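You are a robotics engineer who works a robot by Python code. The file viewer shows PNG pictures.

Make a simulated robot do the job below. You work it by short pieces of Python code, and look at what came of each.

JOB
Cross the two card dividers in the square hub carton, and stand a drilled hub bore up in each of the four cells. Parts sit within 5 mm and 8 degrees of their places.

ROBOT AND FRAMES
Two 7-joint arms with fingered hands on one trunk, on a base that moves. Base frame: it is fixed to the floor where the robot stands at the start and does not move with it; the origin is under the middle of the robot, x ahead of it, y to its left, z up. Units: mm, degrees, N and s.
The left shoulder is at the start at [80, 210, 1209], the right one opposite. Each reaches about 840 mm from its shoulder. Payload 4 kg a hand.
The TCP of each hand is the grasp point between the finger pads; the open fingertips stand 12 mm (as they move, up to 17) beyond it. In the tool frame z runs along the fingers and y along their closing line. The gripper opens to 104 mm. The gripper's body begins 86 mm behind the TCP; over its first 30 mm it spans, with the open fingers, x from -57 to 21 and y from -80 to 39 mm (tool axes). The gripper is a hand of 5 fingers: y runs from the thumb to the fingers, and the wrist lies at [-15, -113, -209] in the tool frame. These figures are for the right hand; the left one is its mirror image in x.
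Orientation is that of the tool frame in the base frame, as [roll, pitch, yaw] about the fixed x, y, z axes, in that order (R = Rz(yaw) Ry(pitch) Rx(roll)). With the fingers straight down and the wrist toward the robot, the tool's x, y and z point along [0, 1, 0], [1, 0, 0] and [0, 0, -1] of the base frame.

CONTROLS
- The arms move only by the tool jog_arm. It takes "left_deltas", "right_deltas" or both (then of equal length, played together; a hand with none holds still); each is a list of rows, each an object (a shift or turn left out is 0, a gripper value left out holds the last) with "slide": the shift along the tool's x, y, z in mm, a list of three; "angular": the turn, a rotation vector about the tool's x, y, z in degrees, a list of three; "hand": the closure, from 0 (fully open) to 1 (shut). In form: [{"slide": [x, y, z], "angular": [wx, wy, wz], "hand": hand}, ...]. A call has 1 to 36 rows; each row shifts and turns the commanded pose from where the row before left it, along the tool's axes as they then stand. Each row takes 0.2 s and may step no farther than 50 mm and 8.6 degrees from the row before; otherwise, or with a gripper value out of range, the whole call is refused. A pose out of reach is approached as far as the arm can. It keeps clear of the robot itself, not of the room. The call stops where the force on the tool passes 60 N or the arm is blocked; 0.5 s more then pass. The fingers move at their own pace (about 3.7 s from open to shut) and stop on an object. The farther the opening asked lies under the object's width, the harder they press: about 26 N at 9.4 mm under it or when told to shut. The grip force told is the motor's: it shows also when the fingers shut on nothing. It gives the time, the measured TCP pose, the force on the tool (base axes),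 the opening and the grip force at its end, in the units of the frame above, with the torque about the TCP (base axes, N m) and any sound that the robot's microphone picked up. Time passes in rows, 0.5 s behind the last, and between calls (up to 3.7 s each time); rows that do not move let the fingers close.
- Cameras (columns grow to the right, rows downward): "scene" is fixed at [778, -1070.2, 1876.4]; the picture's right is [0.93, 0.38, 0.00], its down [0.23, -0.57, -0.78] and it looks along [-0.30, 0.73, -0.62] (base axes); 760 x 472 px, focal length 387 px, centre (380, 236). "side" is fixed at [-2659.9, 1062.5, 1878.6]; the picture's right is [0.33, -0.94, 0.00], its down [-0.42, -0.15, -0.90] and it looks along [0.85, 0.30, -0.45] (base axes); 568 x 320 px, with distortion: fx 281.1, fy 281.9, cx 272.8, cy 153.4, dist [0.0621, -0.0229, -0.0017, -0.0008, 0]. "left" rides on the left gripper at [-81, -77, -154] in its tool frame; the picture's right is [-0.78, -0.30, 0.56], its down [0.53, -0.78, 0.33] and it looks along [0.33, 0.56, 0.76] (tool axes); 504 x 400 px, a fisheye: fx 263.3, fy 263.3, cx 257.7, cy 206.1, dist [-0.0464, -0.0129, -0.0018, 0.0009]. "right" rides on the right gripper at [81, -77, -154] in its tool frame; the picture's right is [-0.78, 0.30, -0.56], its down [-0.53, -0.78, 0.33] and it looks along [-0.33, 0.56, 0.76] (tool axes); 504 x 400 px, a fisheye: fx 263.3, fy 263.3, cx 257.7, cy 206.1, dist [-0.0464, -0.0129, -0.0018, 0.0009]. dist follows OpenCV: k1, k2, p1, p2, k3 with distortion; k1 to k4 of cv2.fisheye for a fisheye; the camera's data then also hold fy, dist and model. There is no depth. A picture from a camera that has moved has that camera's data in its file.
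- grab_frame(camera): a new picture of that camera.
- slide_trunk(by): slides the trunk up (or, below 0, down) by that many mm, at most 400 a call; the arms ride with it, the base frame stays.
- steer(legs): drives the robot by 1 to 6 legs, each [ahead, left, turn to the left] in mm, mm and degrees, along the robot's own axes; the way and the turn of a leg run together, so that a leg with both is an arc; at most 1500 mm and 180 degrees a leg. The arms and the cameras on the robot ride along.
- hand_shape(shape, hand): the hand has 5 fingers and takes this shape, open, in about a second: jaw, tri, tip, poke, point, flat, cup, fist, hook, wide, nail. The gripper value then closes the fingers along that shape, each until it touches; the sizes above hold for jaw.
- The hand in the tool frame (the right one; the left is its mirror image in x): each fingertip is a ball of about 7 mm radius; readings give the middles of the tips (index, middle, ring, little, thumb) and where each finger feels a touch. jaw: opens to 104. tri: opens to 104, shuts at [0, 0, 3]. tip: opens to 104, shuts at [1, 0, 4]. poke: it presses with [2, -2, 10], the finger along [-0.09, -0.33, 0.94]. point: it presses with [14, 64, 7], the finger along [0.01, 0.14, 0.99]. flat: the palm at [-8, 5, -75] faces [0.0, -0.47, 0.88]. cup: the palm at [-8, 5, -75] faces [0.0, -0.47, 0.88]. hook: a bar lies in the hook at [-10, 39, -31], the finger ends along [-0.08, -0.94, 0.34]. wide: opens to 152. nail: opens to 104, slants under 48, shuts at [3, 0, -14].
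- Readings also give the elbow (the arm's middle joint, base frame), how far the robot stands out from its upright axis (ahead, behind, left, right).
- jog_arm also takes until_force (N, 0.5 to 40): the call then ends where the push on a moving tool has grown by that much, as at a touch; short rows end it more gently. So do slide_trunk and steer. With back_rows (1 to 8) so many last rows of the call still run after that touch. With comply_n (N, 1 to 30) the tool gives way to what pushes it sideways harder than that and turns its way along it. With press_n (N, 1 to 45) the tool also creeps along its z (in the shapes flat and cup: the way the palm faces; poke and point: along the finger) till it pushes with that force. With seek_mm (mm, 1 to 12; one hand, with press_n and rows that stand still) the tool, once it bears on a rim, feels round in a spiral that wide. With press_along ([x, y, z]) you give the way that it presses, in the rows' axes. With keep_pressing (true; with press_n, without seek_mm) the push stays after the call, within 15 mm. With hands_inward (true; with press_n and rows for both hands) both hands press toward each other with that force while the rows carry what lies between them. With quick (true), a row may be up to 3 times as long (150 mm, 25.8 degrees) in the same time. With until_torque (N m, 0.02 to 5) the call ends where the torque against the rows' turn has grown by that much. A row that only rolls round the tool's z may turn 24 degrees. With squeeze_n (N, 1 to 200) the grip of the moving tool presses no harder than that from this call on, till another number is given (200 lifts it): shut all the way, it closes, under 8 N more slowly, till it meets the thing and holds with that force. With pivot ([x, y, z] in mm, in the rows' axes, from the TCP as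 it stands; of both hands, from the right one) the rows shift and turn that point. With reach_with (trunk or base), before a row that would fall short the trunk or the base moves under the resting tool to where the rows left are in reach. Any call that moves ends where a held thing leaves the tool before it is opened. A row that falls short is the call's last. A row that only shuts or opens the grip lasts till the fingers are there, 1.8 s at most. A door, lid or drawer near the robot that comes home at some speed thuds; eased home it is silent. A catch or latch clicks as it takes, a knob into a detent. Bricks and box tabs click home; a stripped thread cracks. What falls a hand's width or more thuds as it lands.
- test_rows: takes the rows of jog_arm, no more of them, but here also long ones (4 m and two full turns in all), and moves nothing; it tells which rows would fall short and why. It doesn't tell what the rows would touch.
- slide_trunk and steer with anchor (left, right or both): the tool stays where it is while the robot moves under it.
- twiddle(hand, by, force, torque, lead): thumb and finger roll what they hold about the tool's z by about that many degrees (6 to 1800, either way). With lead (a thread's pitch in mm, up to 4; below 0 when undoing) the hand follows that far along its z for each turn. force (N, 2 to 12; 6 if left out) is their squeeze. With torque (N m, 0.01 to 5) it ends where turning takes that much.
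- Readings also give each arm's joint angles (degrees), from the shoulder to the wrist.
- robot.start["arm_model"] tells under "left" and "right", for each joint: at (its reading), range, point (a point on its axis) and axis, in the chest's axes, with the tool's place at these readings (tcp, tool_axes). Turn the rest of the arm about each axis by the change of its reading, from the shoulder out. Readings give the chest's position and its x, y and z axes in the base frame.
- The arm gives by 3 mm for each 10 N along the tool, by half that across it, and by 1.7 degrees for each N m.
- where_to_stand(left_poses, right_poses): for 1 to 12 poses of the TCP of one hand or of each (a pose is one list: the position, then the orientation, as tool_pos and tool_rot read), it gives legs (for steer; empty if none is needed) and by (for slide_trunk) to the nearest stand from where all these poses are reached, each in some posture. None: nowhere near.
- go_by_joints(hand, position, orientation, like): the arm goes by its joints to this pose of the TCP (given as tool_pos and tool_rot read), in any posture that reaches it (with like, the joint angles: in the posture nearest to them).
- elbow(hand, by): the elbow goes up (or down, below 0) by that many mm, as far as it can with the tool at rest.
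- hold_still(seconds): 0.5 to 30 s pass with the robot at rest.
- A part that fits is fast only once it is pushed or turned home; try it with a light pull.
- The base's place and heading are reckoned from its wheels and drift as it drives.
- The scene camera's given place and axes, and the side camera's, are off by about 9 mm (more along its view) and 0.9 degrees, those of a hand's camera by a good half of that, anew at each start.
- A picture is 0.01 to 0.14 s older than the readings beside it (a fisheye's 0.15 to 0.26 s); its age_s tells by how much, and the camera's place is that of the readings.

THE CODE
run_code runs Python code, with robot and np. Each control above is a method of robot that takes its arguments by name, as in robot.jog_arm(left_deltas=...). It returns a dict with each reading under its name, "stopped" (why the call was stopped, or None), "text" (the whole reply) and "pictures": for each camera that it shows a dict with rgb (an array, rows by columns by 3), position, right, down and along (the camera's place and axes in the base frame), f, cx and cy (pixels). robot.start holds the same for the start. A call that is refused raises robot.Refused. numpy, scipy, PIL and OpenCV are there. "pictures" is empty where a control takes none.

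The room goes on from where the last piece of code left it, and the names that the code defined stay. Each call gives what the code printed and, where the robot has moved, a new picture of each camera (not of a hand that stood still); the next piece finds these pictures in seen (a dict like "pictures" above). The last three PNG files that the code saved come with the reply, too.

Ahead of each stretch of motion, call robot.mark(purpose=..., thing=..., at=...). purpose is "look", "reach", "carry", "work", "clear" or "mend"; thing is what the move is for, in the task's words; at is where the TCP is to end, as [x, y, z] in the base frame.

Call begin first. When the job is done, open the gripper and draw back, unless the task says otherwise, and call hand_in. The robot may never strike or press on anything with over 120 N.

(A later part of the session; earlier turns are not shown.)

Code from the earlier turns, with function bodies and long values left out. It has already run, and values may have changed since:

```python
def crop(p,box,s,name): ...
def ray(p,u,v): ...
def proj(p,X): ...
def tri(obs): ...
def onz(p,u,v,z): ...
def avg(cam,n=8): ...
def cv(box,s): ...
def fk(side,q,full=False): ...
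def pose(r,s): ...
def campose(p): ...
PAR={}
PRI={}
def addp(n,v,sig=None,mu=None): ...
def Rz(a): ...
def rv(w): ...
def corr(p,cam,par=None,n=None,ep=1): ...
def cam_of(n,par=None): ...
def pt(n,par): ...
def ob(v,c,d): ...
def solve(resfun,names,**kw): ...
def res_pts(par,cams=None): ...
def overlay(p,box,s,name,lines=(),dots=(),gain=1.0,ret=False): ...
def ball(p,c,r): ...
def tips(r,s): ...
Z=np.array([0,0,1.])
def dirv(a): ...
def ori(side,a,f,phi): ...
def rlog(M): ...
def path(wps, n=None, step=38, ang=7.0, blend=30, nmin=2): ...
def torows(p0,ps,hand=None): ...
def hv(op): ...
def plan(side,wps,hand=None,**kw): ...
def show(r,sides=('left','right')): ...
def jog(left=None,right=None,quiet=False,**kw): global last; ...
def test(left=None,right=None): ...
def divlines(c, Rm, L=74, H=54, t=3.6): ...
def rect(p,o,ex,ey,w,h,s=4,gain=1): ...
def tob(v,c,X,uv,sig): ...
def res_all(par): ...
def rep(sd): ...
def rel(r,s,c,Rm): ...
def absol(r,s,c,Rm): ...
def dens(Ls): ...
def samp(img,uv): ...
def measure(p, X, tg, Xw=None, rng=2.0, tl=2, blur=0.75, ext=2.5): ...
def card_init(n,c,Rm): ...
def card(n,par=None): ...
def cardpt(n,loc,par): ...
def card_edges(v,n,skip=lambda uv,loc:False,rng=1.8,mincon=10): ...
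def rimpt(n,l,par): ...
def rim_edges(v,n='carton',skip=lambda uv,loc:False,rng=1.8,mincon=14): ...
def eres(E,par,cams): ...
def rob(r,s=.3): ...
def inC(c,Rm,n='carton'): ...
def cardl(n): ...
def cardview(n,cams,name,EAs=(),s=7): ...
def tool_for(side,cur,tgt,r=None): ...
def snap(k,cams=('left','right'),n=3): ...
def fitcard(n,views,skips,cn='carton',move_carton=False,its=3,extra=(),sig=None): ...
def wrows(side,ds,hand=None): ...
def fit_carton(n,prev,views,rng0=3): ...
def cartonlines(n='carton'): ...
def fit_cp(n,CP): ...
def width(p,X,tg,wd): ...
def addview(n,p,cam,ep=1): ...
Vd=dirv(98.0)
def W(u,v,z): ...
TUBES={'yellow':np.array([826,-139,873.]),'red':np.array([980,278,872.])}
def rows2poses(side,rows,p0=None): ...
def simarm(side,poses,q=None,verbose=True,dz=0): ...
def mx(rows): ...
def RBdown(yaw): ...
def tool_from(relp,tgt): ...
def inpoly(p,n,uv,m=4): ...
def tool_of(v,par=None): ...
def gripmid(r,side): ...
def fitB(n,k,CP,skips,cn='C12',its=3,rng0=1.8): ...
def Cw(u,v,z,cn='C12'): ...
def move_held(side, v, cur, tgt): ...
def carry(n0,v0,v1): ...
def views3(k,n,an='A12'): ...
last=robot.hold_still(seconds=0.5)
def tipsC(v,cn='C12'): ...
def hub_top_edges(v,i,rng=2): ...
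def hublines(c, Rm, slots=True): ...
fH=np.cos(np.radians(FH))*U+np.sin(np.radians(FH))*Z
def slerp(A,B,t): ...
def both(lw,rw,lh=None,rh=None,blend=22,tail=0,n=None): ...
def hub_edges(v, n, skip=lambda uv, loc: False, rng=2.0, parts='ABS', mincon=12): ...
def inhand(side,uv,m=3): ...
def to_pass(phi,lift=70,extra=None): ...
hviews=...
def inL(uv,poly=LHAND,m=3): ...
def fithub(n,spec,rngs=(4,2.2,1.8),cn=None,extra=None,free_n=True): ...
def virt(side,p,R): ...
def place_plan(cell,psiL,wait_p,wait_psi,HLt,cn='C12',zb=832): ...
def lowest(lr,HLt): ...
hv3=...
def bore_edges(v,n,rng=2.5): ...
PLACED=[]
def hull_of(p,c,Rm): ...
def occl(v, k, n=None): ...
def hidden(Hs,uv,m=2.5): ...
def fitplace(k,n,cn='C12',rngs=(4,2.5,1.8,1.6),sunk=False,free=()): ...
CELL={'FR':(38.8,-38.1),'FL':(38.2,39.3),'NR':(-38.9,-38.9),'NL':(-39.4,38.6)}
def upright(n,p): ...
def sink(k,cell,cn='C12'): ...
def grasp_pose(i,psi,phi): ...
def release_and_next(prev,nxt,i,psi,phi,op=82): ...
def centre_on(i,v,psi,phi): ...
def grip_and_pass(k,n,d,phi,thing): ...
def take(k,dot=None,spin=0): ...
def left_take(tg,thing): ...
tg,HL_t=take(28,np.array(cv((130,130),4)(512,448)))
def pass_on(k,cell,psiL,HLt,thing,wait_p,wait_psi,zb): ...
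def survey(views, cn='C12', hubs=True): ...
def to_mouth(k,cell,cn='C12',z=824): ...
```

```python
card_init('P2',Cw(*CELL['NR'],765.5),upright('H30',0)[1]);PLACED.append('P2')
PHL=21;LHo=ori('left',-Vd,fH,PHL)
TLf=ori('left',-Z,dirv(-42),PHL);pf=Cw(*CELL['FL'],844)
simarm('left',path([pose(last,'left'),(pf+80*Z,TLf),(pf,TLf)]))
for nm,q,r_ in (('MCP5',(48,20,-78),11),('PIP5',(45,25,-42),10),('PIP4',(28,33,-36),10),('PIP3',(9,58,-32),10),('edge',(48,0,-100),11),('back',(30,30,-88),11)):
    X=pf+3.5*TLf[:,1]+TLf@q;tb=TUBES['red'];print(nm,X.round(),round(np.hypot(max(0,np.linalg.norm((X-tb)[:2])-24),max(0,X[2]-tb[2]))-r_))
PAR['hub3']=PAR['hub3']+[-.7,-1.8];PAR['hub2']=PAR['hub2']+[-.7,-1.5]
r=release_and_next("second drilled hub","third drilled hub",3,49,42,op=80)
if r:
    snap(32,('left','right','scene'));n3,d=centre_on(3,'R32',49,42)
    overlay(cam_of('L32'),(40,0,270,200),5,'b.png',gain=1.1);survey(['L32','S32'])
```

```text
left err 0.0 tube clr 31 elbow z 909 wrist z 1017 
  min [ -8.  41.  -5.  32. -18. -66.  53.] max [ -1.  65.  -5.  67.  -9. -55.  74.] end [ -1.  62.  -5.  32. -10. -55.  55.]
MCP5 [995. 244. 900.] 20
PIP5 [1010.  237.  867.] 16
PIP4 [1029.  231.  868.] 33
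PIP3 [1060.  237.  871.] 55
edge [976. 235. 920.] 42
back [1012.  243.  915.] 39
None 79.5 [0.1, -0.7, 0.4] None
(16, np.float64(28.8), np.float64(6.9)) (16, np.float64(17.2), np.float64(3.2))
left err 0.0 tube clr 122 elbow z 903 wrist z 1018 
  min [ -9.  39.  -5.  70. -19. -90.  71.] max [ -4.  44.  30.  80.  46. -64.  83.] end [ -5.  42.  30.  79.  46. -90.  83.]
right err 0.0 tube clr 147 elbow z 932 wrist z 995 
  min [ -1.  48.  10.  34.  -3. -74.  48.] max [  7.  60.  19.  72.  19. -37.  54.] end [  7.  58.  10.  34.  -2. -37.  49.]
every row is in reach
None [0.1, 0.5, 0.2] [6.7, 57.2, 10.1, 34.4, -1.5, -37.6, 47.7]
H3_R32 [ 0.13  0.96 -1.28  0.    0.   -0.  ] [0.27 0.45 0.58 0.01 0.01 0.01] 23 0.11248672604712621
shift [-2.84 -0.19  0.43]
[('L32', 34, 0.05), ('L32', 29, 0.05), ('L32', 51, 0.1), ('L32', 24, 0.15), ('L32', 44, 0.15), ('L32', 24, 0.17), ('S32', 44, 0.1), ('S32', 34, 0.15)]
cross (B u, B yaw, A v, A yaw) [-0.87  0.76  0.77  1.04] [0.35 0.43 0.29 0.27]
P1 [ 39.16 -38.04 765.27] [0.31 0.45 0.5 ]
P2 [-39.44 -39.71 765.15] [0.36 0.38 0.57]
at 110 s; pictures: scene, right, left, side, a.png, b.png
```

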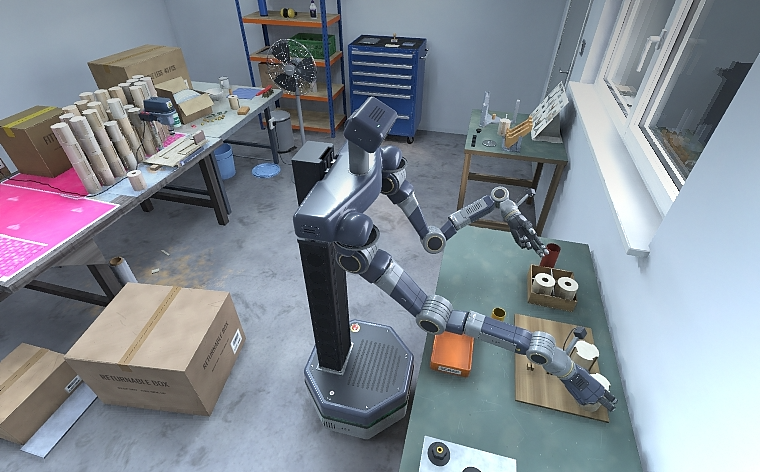

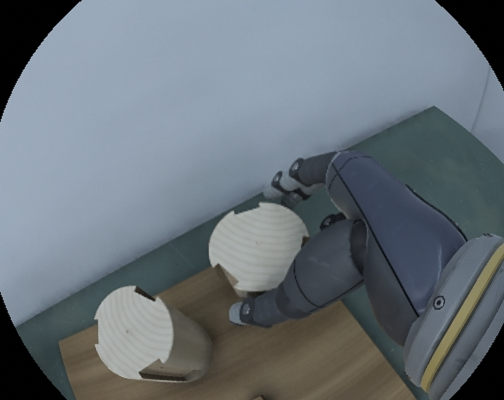

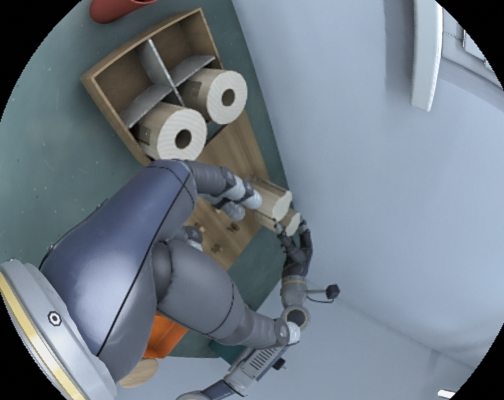

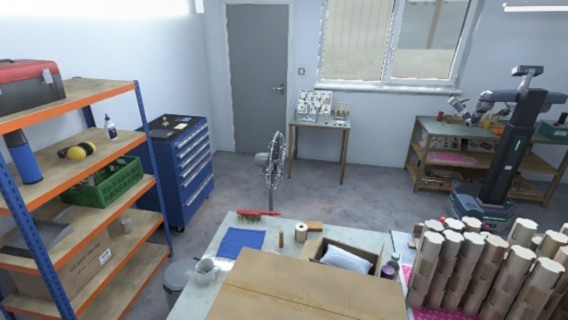

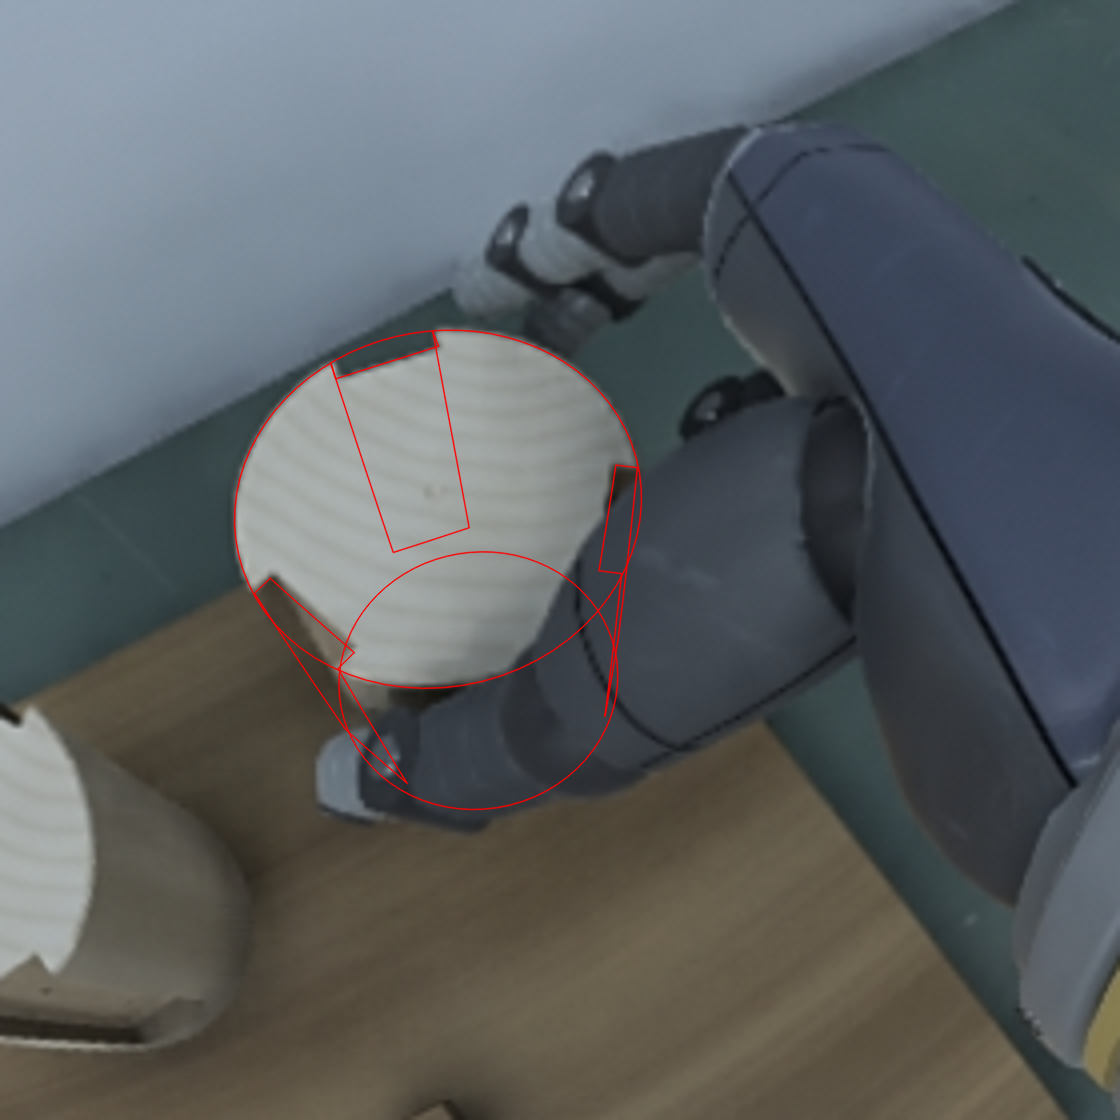

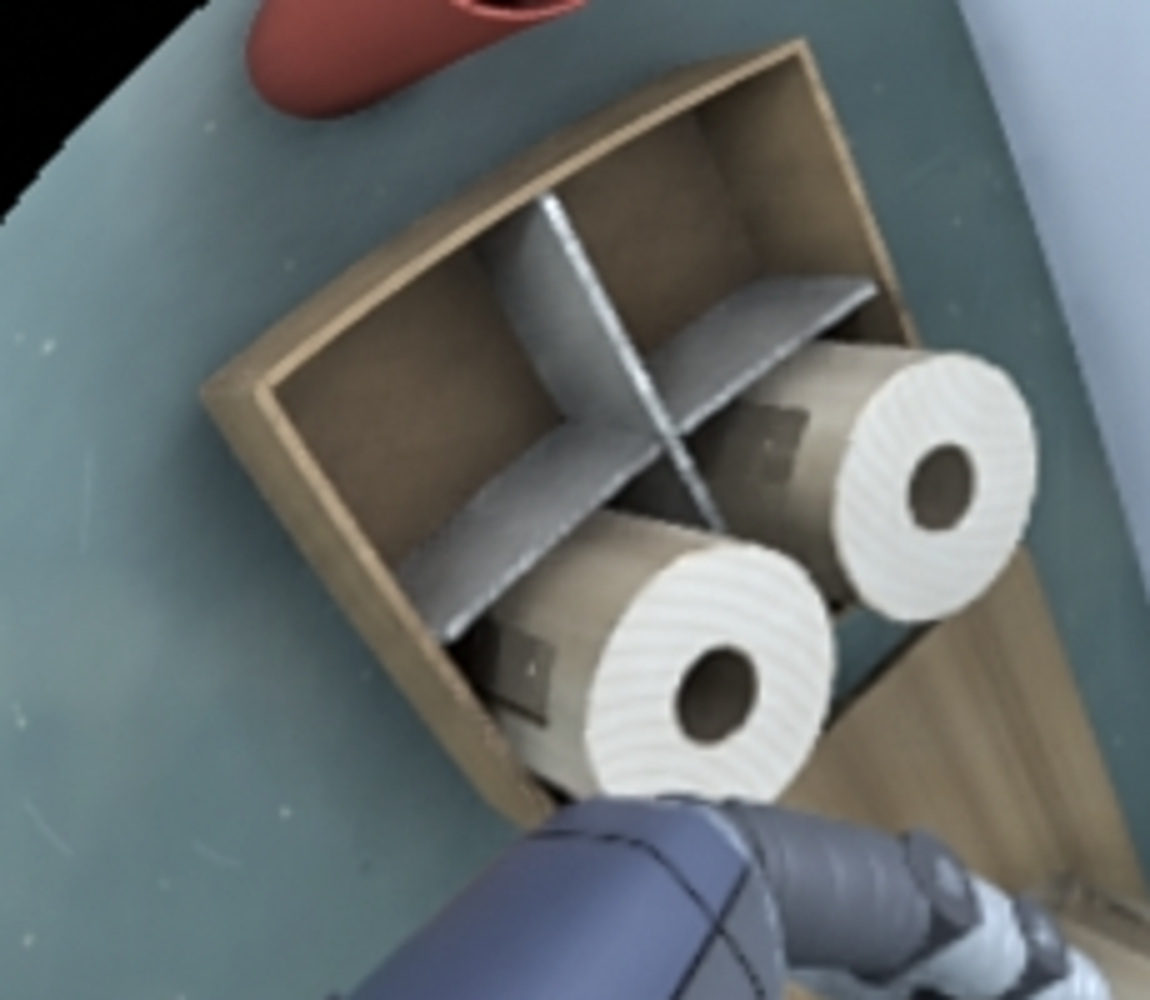

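```python
def grip_and_pass(k,n,d,phi,thing,lift,avoid=None):
    t,T=tool_of('R%d'%k);Ht=(T.T@(card(n)[0]-t-d),T.T@card(n)[1])
    r=jog(right=wrows('right',[d],hv(78))+[{'hand':1.0}],squeeze_n=14,quiet=True);print(r['stopped'],r['right_opening'],r.get('right_touch'),r['right_contact_force'])
    if r['stopped'] or not 60<r['right_opening']<70 or sum(x is not None for x in r['right_touch'])!=3: return None
    lr,rr,ok,pR=to_pass(phi,lift=lift)
    if avoid is not None:
        cl_=[]
        for p_,R_ in rows2poses('right',rr):
            X=np.vstack(hublines(p_+R_@Ht[0],R_@Ht[1],False));cl_.append(np.hypot(np.maximum(0,np.linalg.norm(X[:,:2]-avoid[:2],axis=1)-35),np.maximum(0,X[:,2]-avoid[2])).min())
        print('clearance',np.round(cl_));ok=ok and min(cl_)>12
    if not ok: return None
    robot.mark(purpose="carry",thing=thing,at=[float(x) for x in pR])
    r=jog(lr,rr,quiet=True);print(r['stopped'],r['right_opening'],r['right_mean force'])
    snap(k+1,('left','right'));t,T=tool_of('R%d'%(k+1));card_init('H%d'%(k+1),t+T@Ht[0],T@Ht[1]);return r
r=grip_and_pass(32,n3,d,42,"third drilled hub",128,pt('hub2',PAR))
if r: tg,HL_t=take(33);hviews(33,'H33')
```

```text
None 63.3 [[8.4, 32.8, 2.8], [-7.9, 33.6, 4.0], None, None, [0.2, -35.8, 3.6]] [0.2, 0.5, 0.8]
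(20, np.float64(2.4), np.float64(0.0)) (20, np.float64(36.4), np.float64(6.7))
left err 0.0 tube clr 165 elbow z 910 wrist z 1059 
  min [-11.  41.  30.  80.  45. -90.  83.] max [ -6.  42.  31.  81.  46. -85.  85.] end [-11.  41.  30.  81.  45. -85.  85.]
right err 0.0 tube clr 76 elbow z 881 wrist z 1009 
  min [-34.  30.  10.  36.  -2. -73.  48.] max [  7.  65.  40.  92.  38. -40. 102.] end [-34.  30.  40.  92.  38. -58. 102.]
every row is in reach
clearance [ 40.  40.  39.  43.  45.  47.  42.  41.  46.  59.  80. 107. 135. 145. 158. 174. 188. 196. 196. 196.]
None 63.3 [-0.23, 0.08, -1.96]
[('L33', 34, 0.18), ('R33', 13, 0.28)]
H33 [-0.65  0.8  -0.02 -0.85 -0.9   0.  ] [0.8  0.92 0.64 0.8  0.66 0.01]
n_L33 [-0.17 -0.11  0.05  0.03 -0.03  0.01] [0.57 0.57 0.57 0.12 0.13 0.13]
n_R33 [-0.33  0.07 -0.09 -0.01 -0.05  0.01] [0.53 0.53 0.59 0.12 0.12 0.13]
[('L33', 32, 0.2), ('R33', 13, 0.2)]
H33 [-0.93 -0.19 -0.32  0.37 -1.13 -0.  ] [0.66 0.77 0.59 0.59 0.5  0.01]
n_L33 [-0.41 -0.   -0.01  0.   -0.09  0.03] [0.55 0.56 0.55 0.12 0.12 0.13]
n_R33 [-0.5  -0.   -0.22  0.   -0.08  0.01] [0.52 0.52 0.57 0.12 0.12 0.13]
move [  4.11   2.33 -50.69] [-0.51  0.11  0.04]
at 116 s; pictures: scene, right, left, side, a.png, b.png
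```

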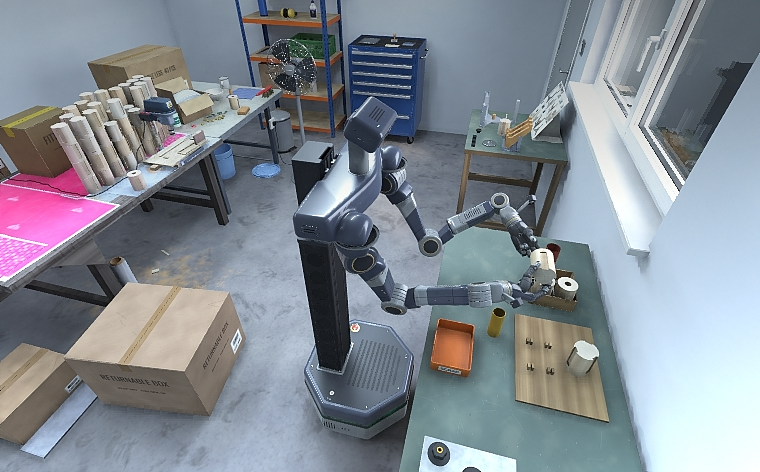

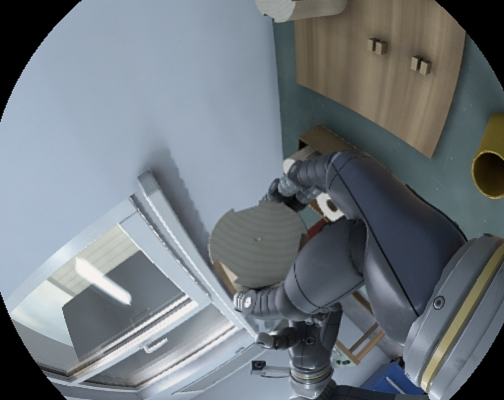

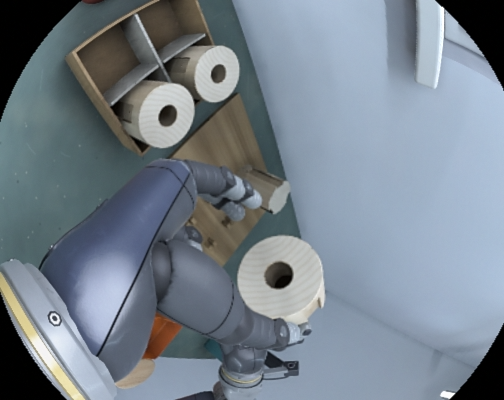

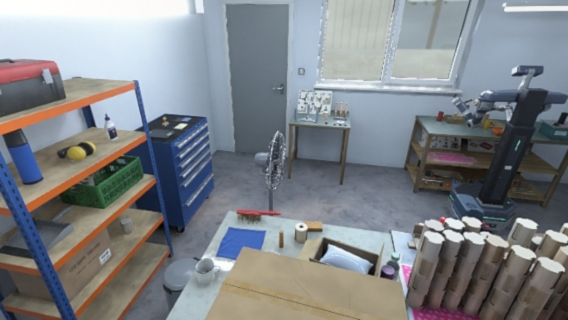

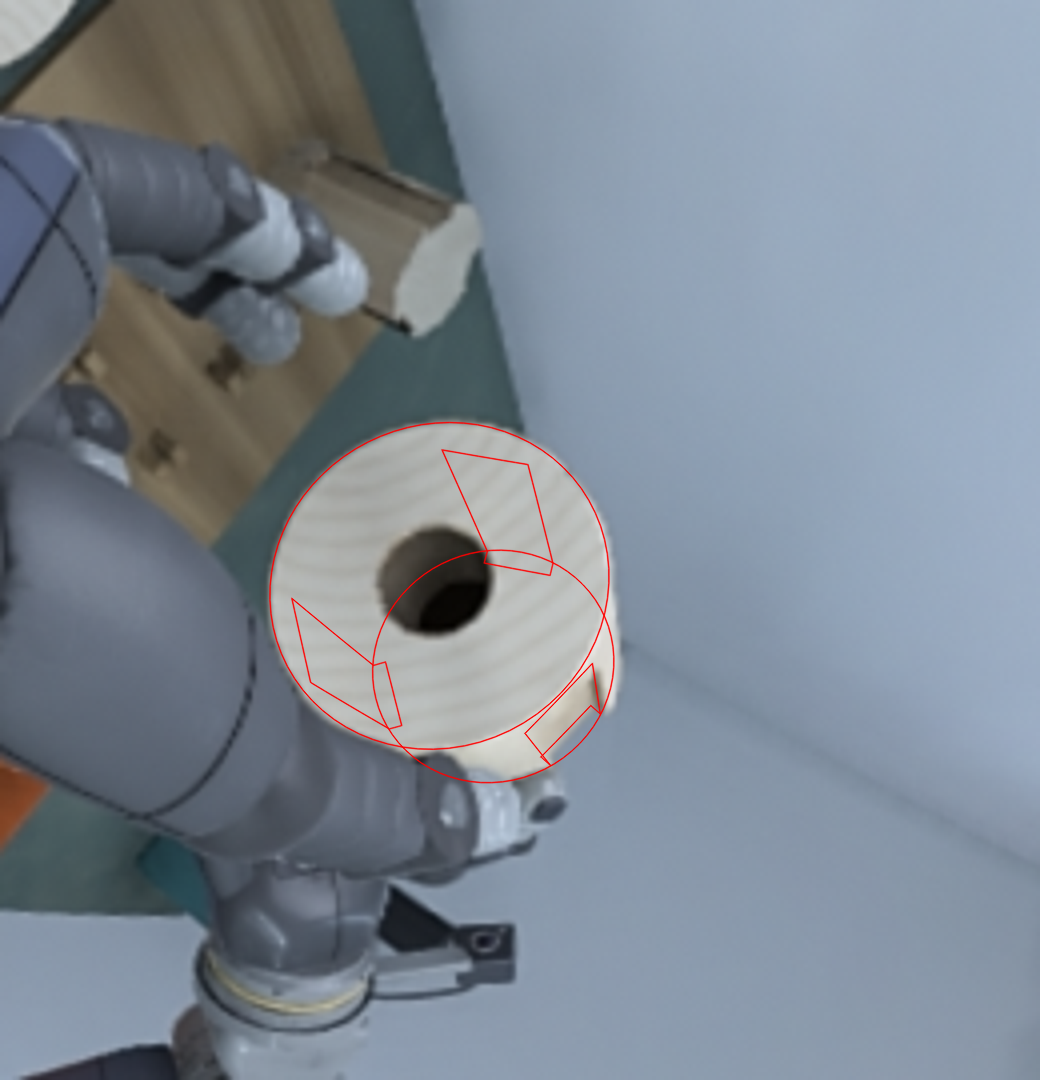

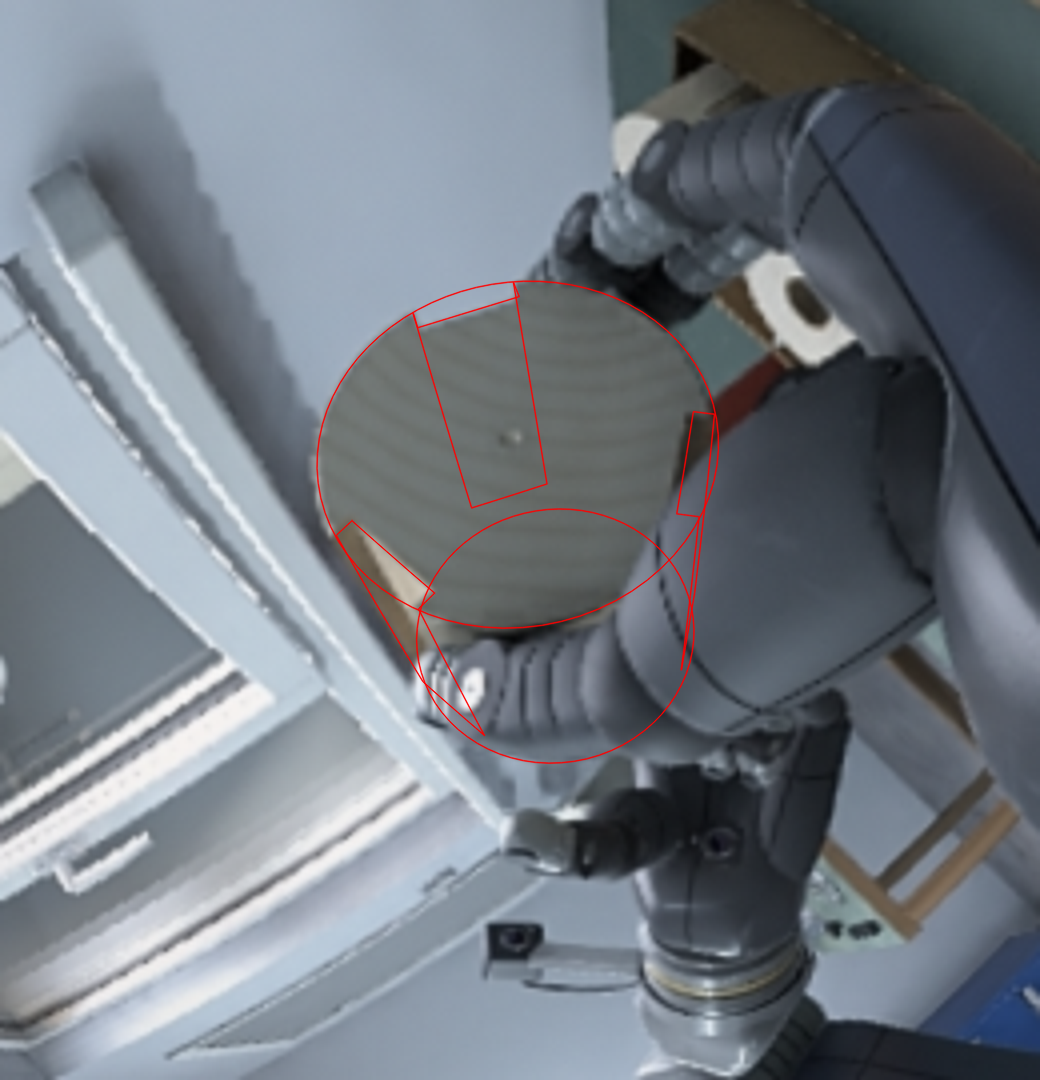

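```python
tg=(tg[0]-0.9*tg[1][:,1],tg[1]);HL_t=(HL_t[0]+[0,.9,0],HL_t[1])
r=left_take(tg,"third drilled hub")
CELL['FL']=(38.1,39.4)
if not r['stopped'] and 60<r['left_opening']<70 and sum(x is not None for x in r['left_touch'])==3:
    r=pass_on(34,'FL',-40,HL_t,"third drilled hub",[1010,-165,965],62,868)
```

```text
None 61.1 [[-8.1, 30.8, 3.4], [7.8, 32.1, 3.4], None, None, [-0.3, -36.9, 2.5]] [-0.6, -0.7, 0.7] [0.9, -0.2, -2.6]
None [[-7.8, 31.8, 3.5], [7.4, 31.8, 3.8], None, None, [1.1, -37.0, 2.7]] 61.4
[[131. 326.]
 [ 87. 324.]]
(17, np.float64(24.7), np.float64(6.9)) (17, np.float64(20.1), np.float64(4.8))
left err 0.0 tube clr 116 elbow z 910 wrist z 1062 
  min [-15.  41. -12.  37.  -4. -88.  55.] max [  3.  73.  27.  81.  42. -68.  87.] end [  1.  70. -12.  37.  -4. -68.  56.]
right err 0.0 tube clr 77 elbow z 882 wrist z 1023 
  min [-33.  30.  22.  73.  16. -73.  58.] max [ -7.  47.  40.  92.  40. -59. 101.] end [ -7.  47.  22.  73.  16. -72.  58.]
every row is in reach
[[ -92.  -86.  -76.  -66.  -56.  -46.  -36.  -25.  -15.   -4.    7.   18.   28.   35.   38.   38.   38.]
 [-193. -174. -160. -145. -129. -112.  -94.  -75.  -55.  -34.  -13.    8.   27.   36.   39.   39.   39.]
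 [ 982.  974.  963.  953.  944.  936.  928.  922.  917.  913.  911.  909.  901.  880.  868.  868.  868.]]
None [1.5, 69.6, -11.5, 39.7, -4.6, -69.9, 55.6] 61.6
[('L34', 29, 0.29), ('L34', 16, 0.05), ('R34', 45, 0.16), ('R34', 20, 0.23), ('S34', 43, 0.19), ('L34', 24, 0.22)]
H34 [-0.13  1.97 -3.97  0.51  1.   -0.  ] [0.74 0.55 0.46 0.37 0.35 0.01]
borer [11.59] [0.08]
n_L34 [-0.92  0.72 -0.56 -0.07 -0.05  0.01] [0.53 0.51 0.46 0.1  0.1  0.1 ]
n_R34 [-1.26  1.04 -0.18 -0.09 -0.08 -0.01] [0.69 0.74 0.79 0.09 0.09 0.1 ]
bottom [ 36.72  41.04 872.52] top [ 36.89  42.72 967.01] lean deg [0.1  1.02]
at 126 s; pictures: scene, right, left, side, a.png, b.png, c.png
```

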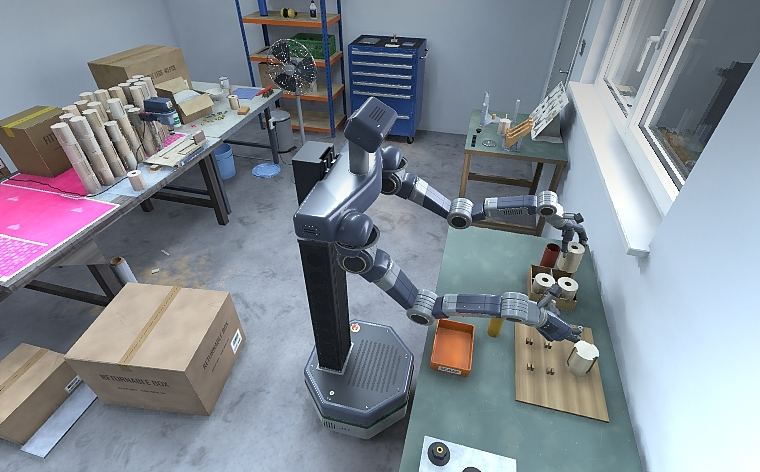

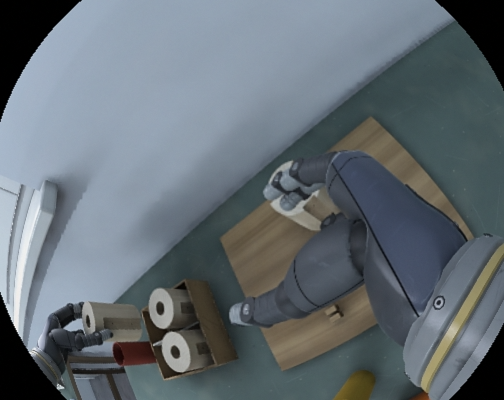

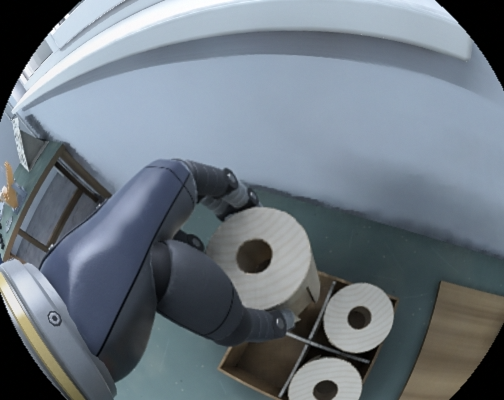

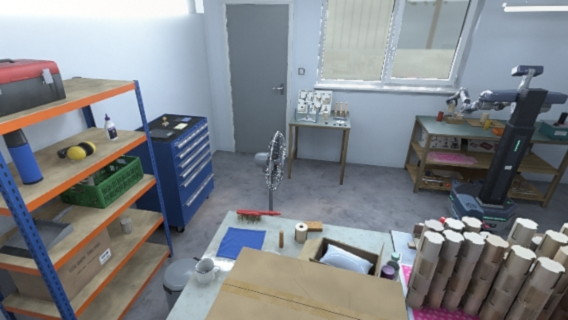

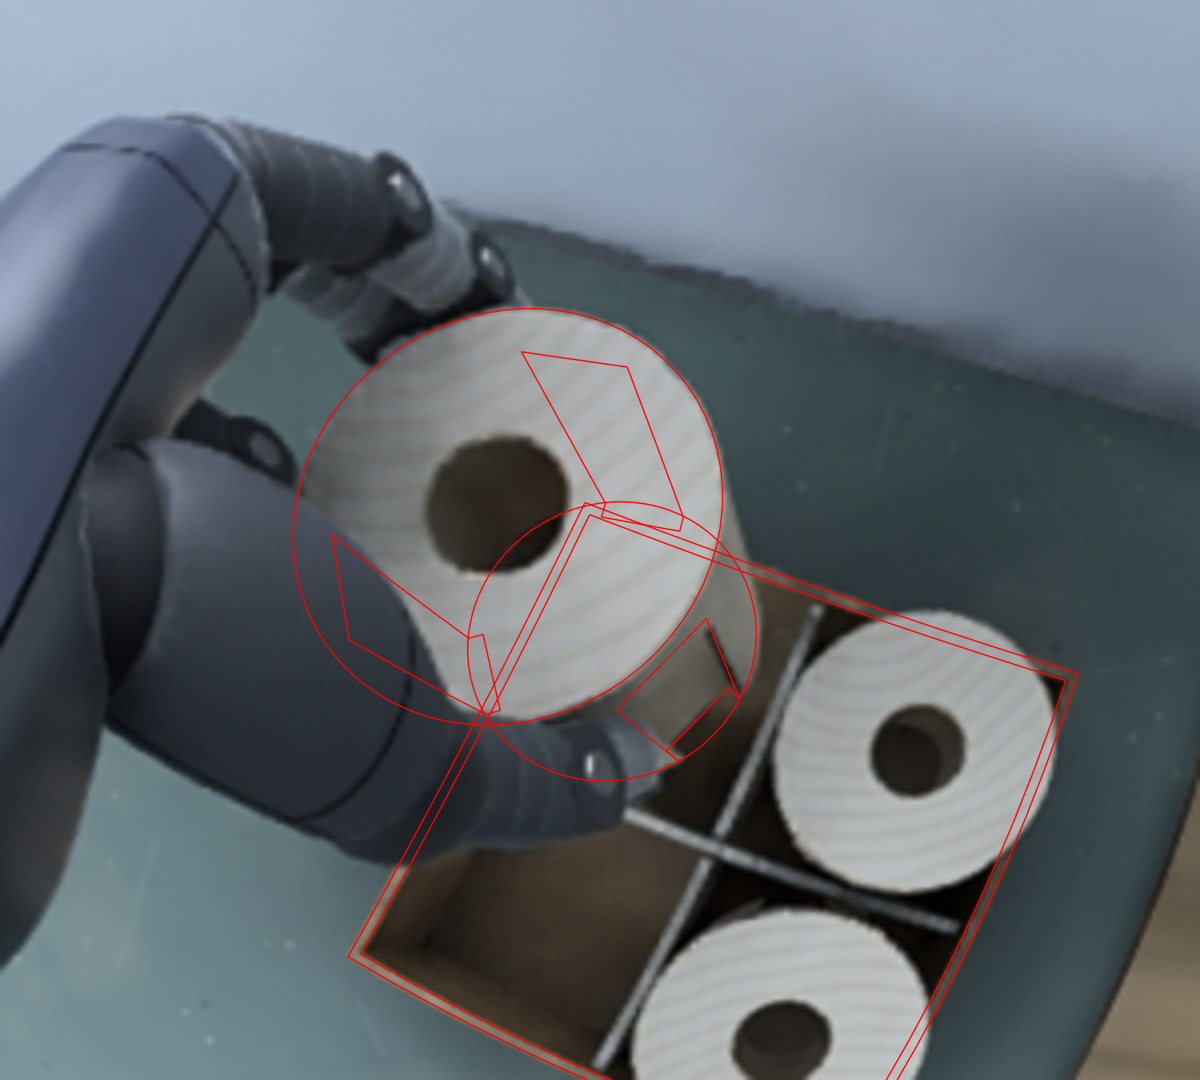

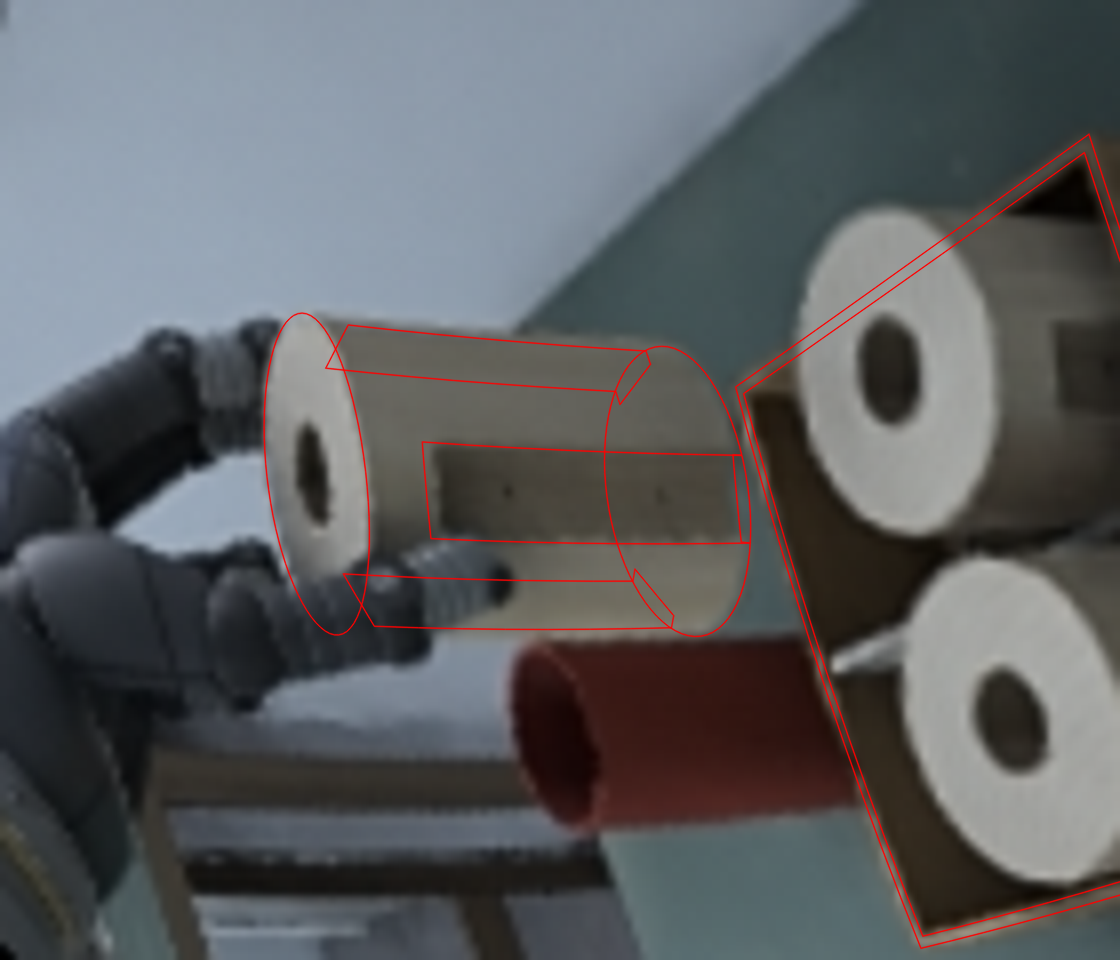

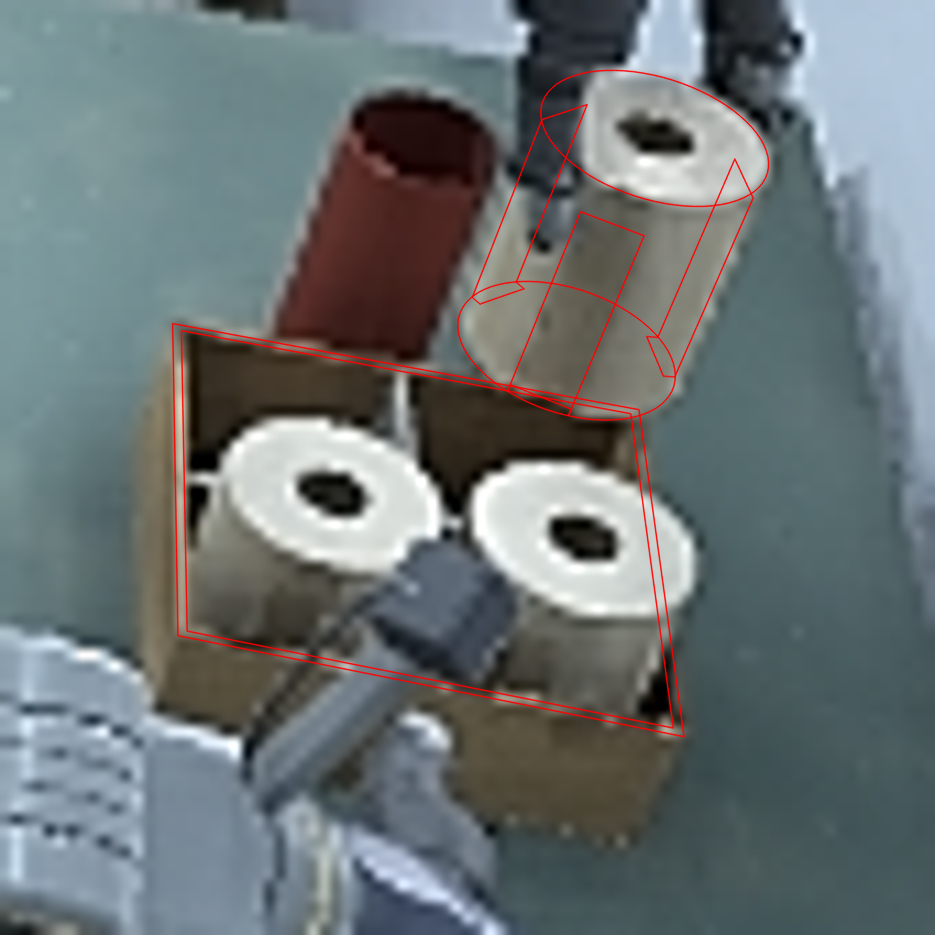

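```python
to_mouth(34,'FL'); hv3(35,'H35')
```

```text
None [0.24, 0.34, -0.12]
[('L35', 29, 0.23), ('L35', 14, 0.05), ('R35', 36, 0.2), ('R35', 15, 0.18), ('S35', 23, 0.15), ('L35', 24, 0.22)]
H35 [ 0.26  0.1  -0.74  0.45  0.51  0.  ] [0.82 0.67 0.47 0.42 0.39 0.01]
borer [11.6] [0.09]
n_L35 [-0.93 -0.26 -0.8  -0.02 -0.06  0.04] [0.49 0.47 0.41 0.1  0.11 0.11]
n_R35 [-1.24  1.15 -0.07 -0.08 -0.1  -0.03] [0.72 0.75 0.82 0.09 0.09 0.1 ]
bottom [ 38.58  38.28 823.86] top [ 38.26  39.62 918.37] lean deg [-0.2   0.81]
at 128 s; pictures: scene, left, side, a.png, b.png, c.png
```

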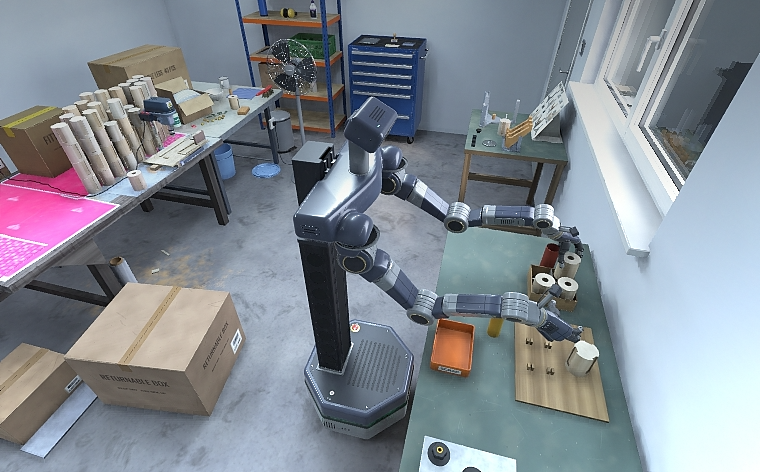

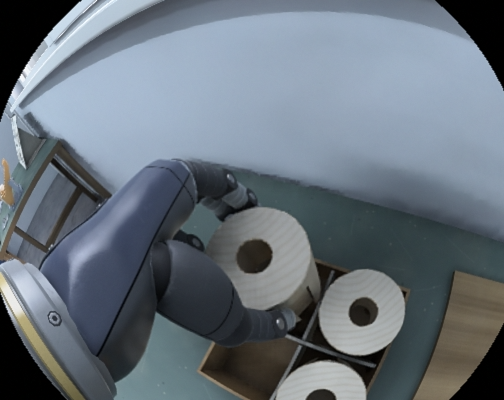

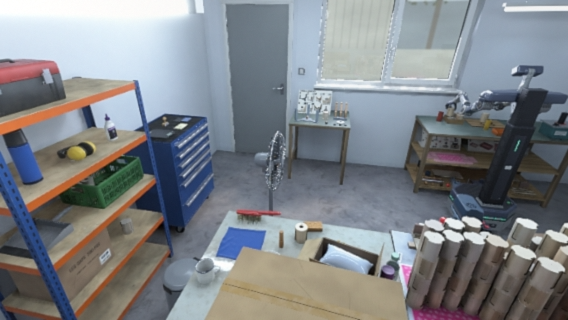

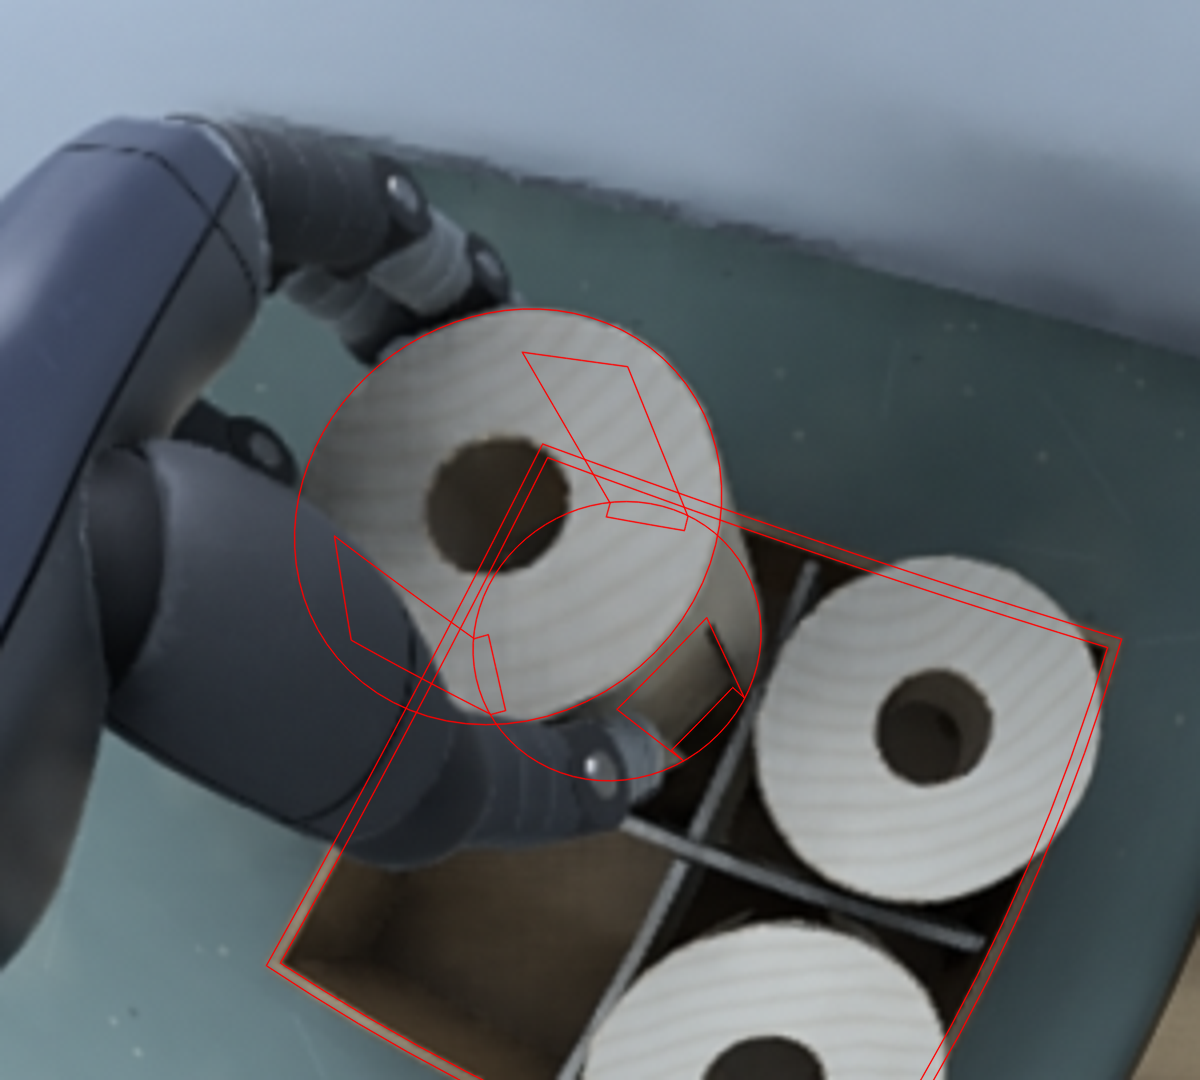

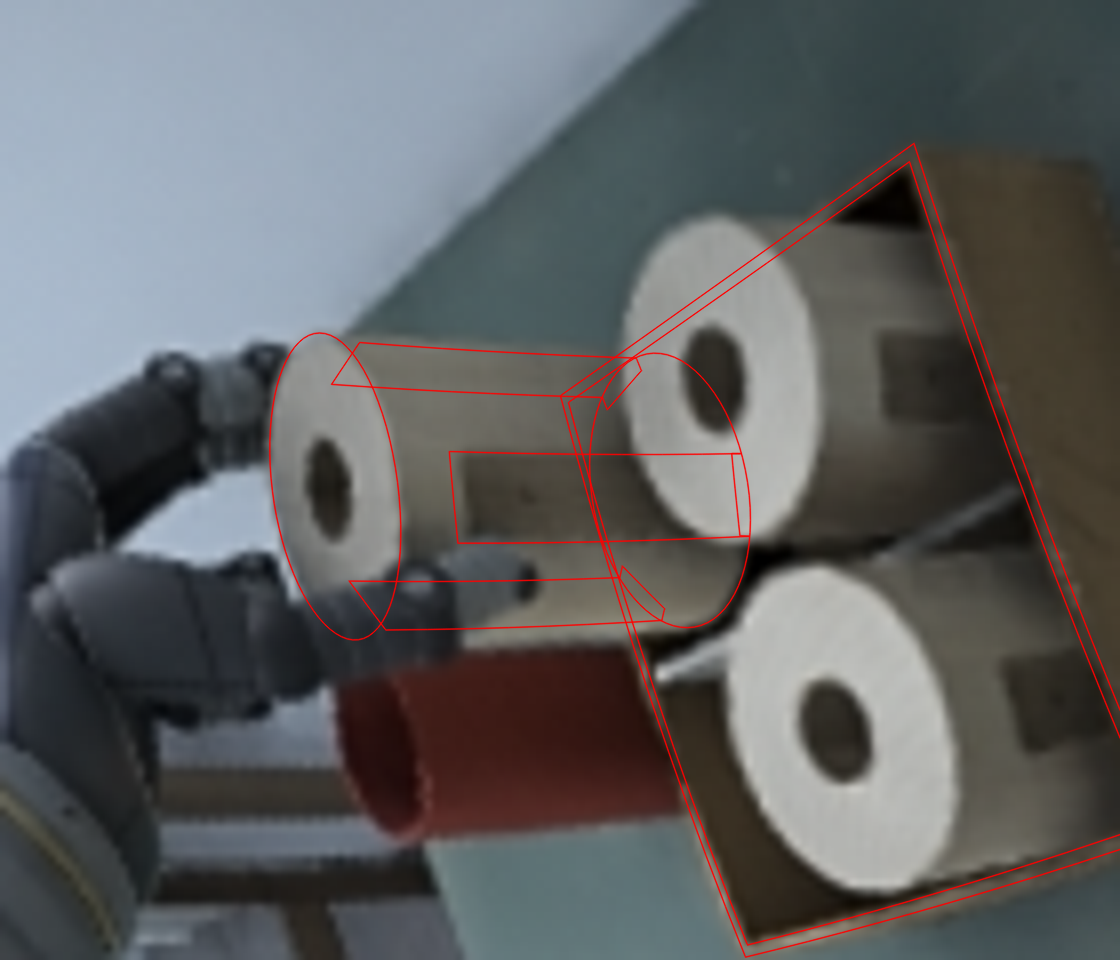

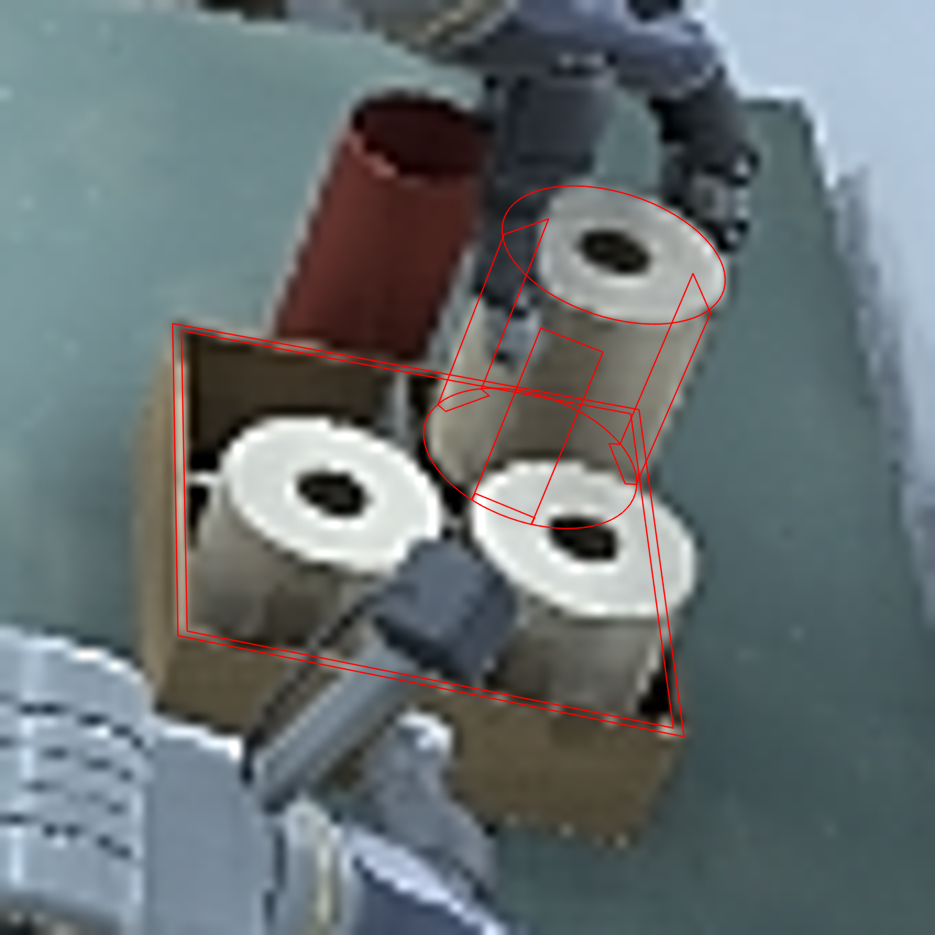

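```python
try: print(tipsC('left'))
except Exception as e: print(e)
t,T=tool_of('L35')
for x in last['left_fingertips']:
    print(np.round(inC(t+T@np.array(x),np.eye(3),'C12')[0],1))
```

```text
'left'
[ 71.1  59.8 898.4]
[ 60.2  70.9 892.3]
[  4.9  70.  951.7]
[ -6.2  78.7 953.4]
[ 10.8  10.3 896.4]
at 128 s; pictures: none, as the robot has not moved
```

```python
e=sink(35,'FL');print(e)
snap(36,('left','right','scene')); card_init('H36',*carry('H35','L35','L36')); hv3(36,'H36')
print(inC(*card('H36'),'C12')[0])
```

```text
None [-0.6, 1.5, 2.8] sank 58.39999999999998 of 58.0598667540653 61.9
0.3401332459346804
[ 39.26  39.24 764.44]
at 132 s; pictures: scene, left, side, a.png, b.png, c.png
```

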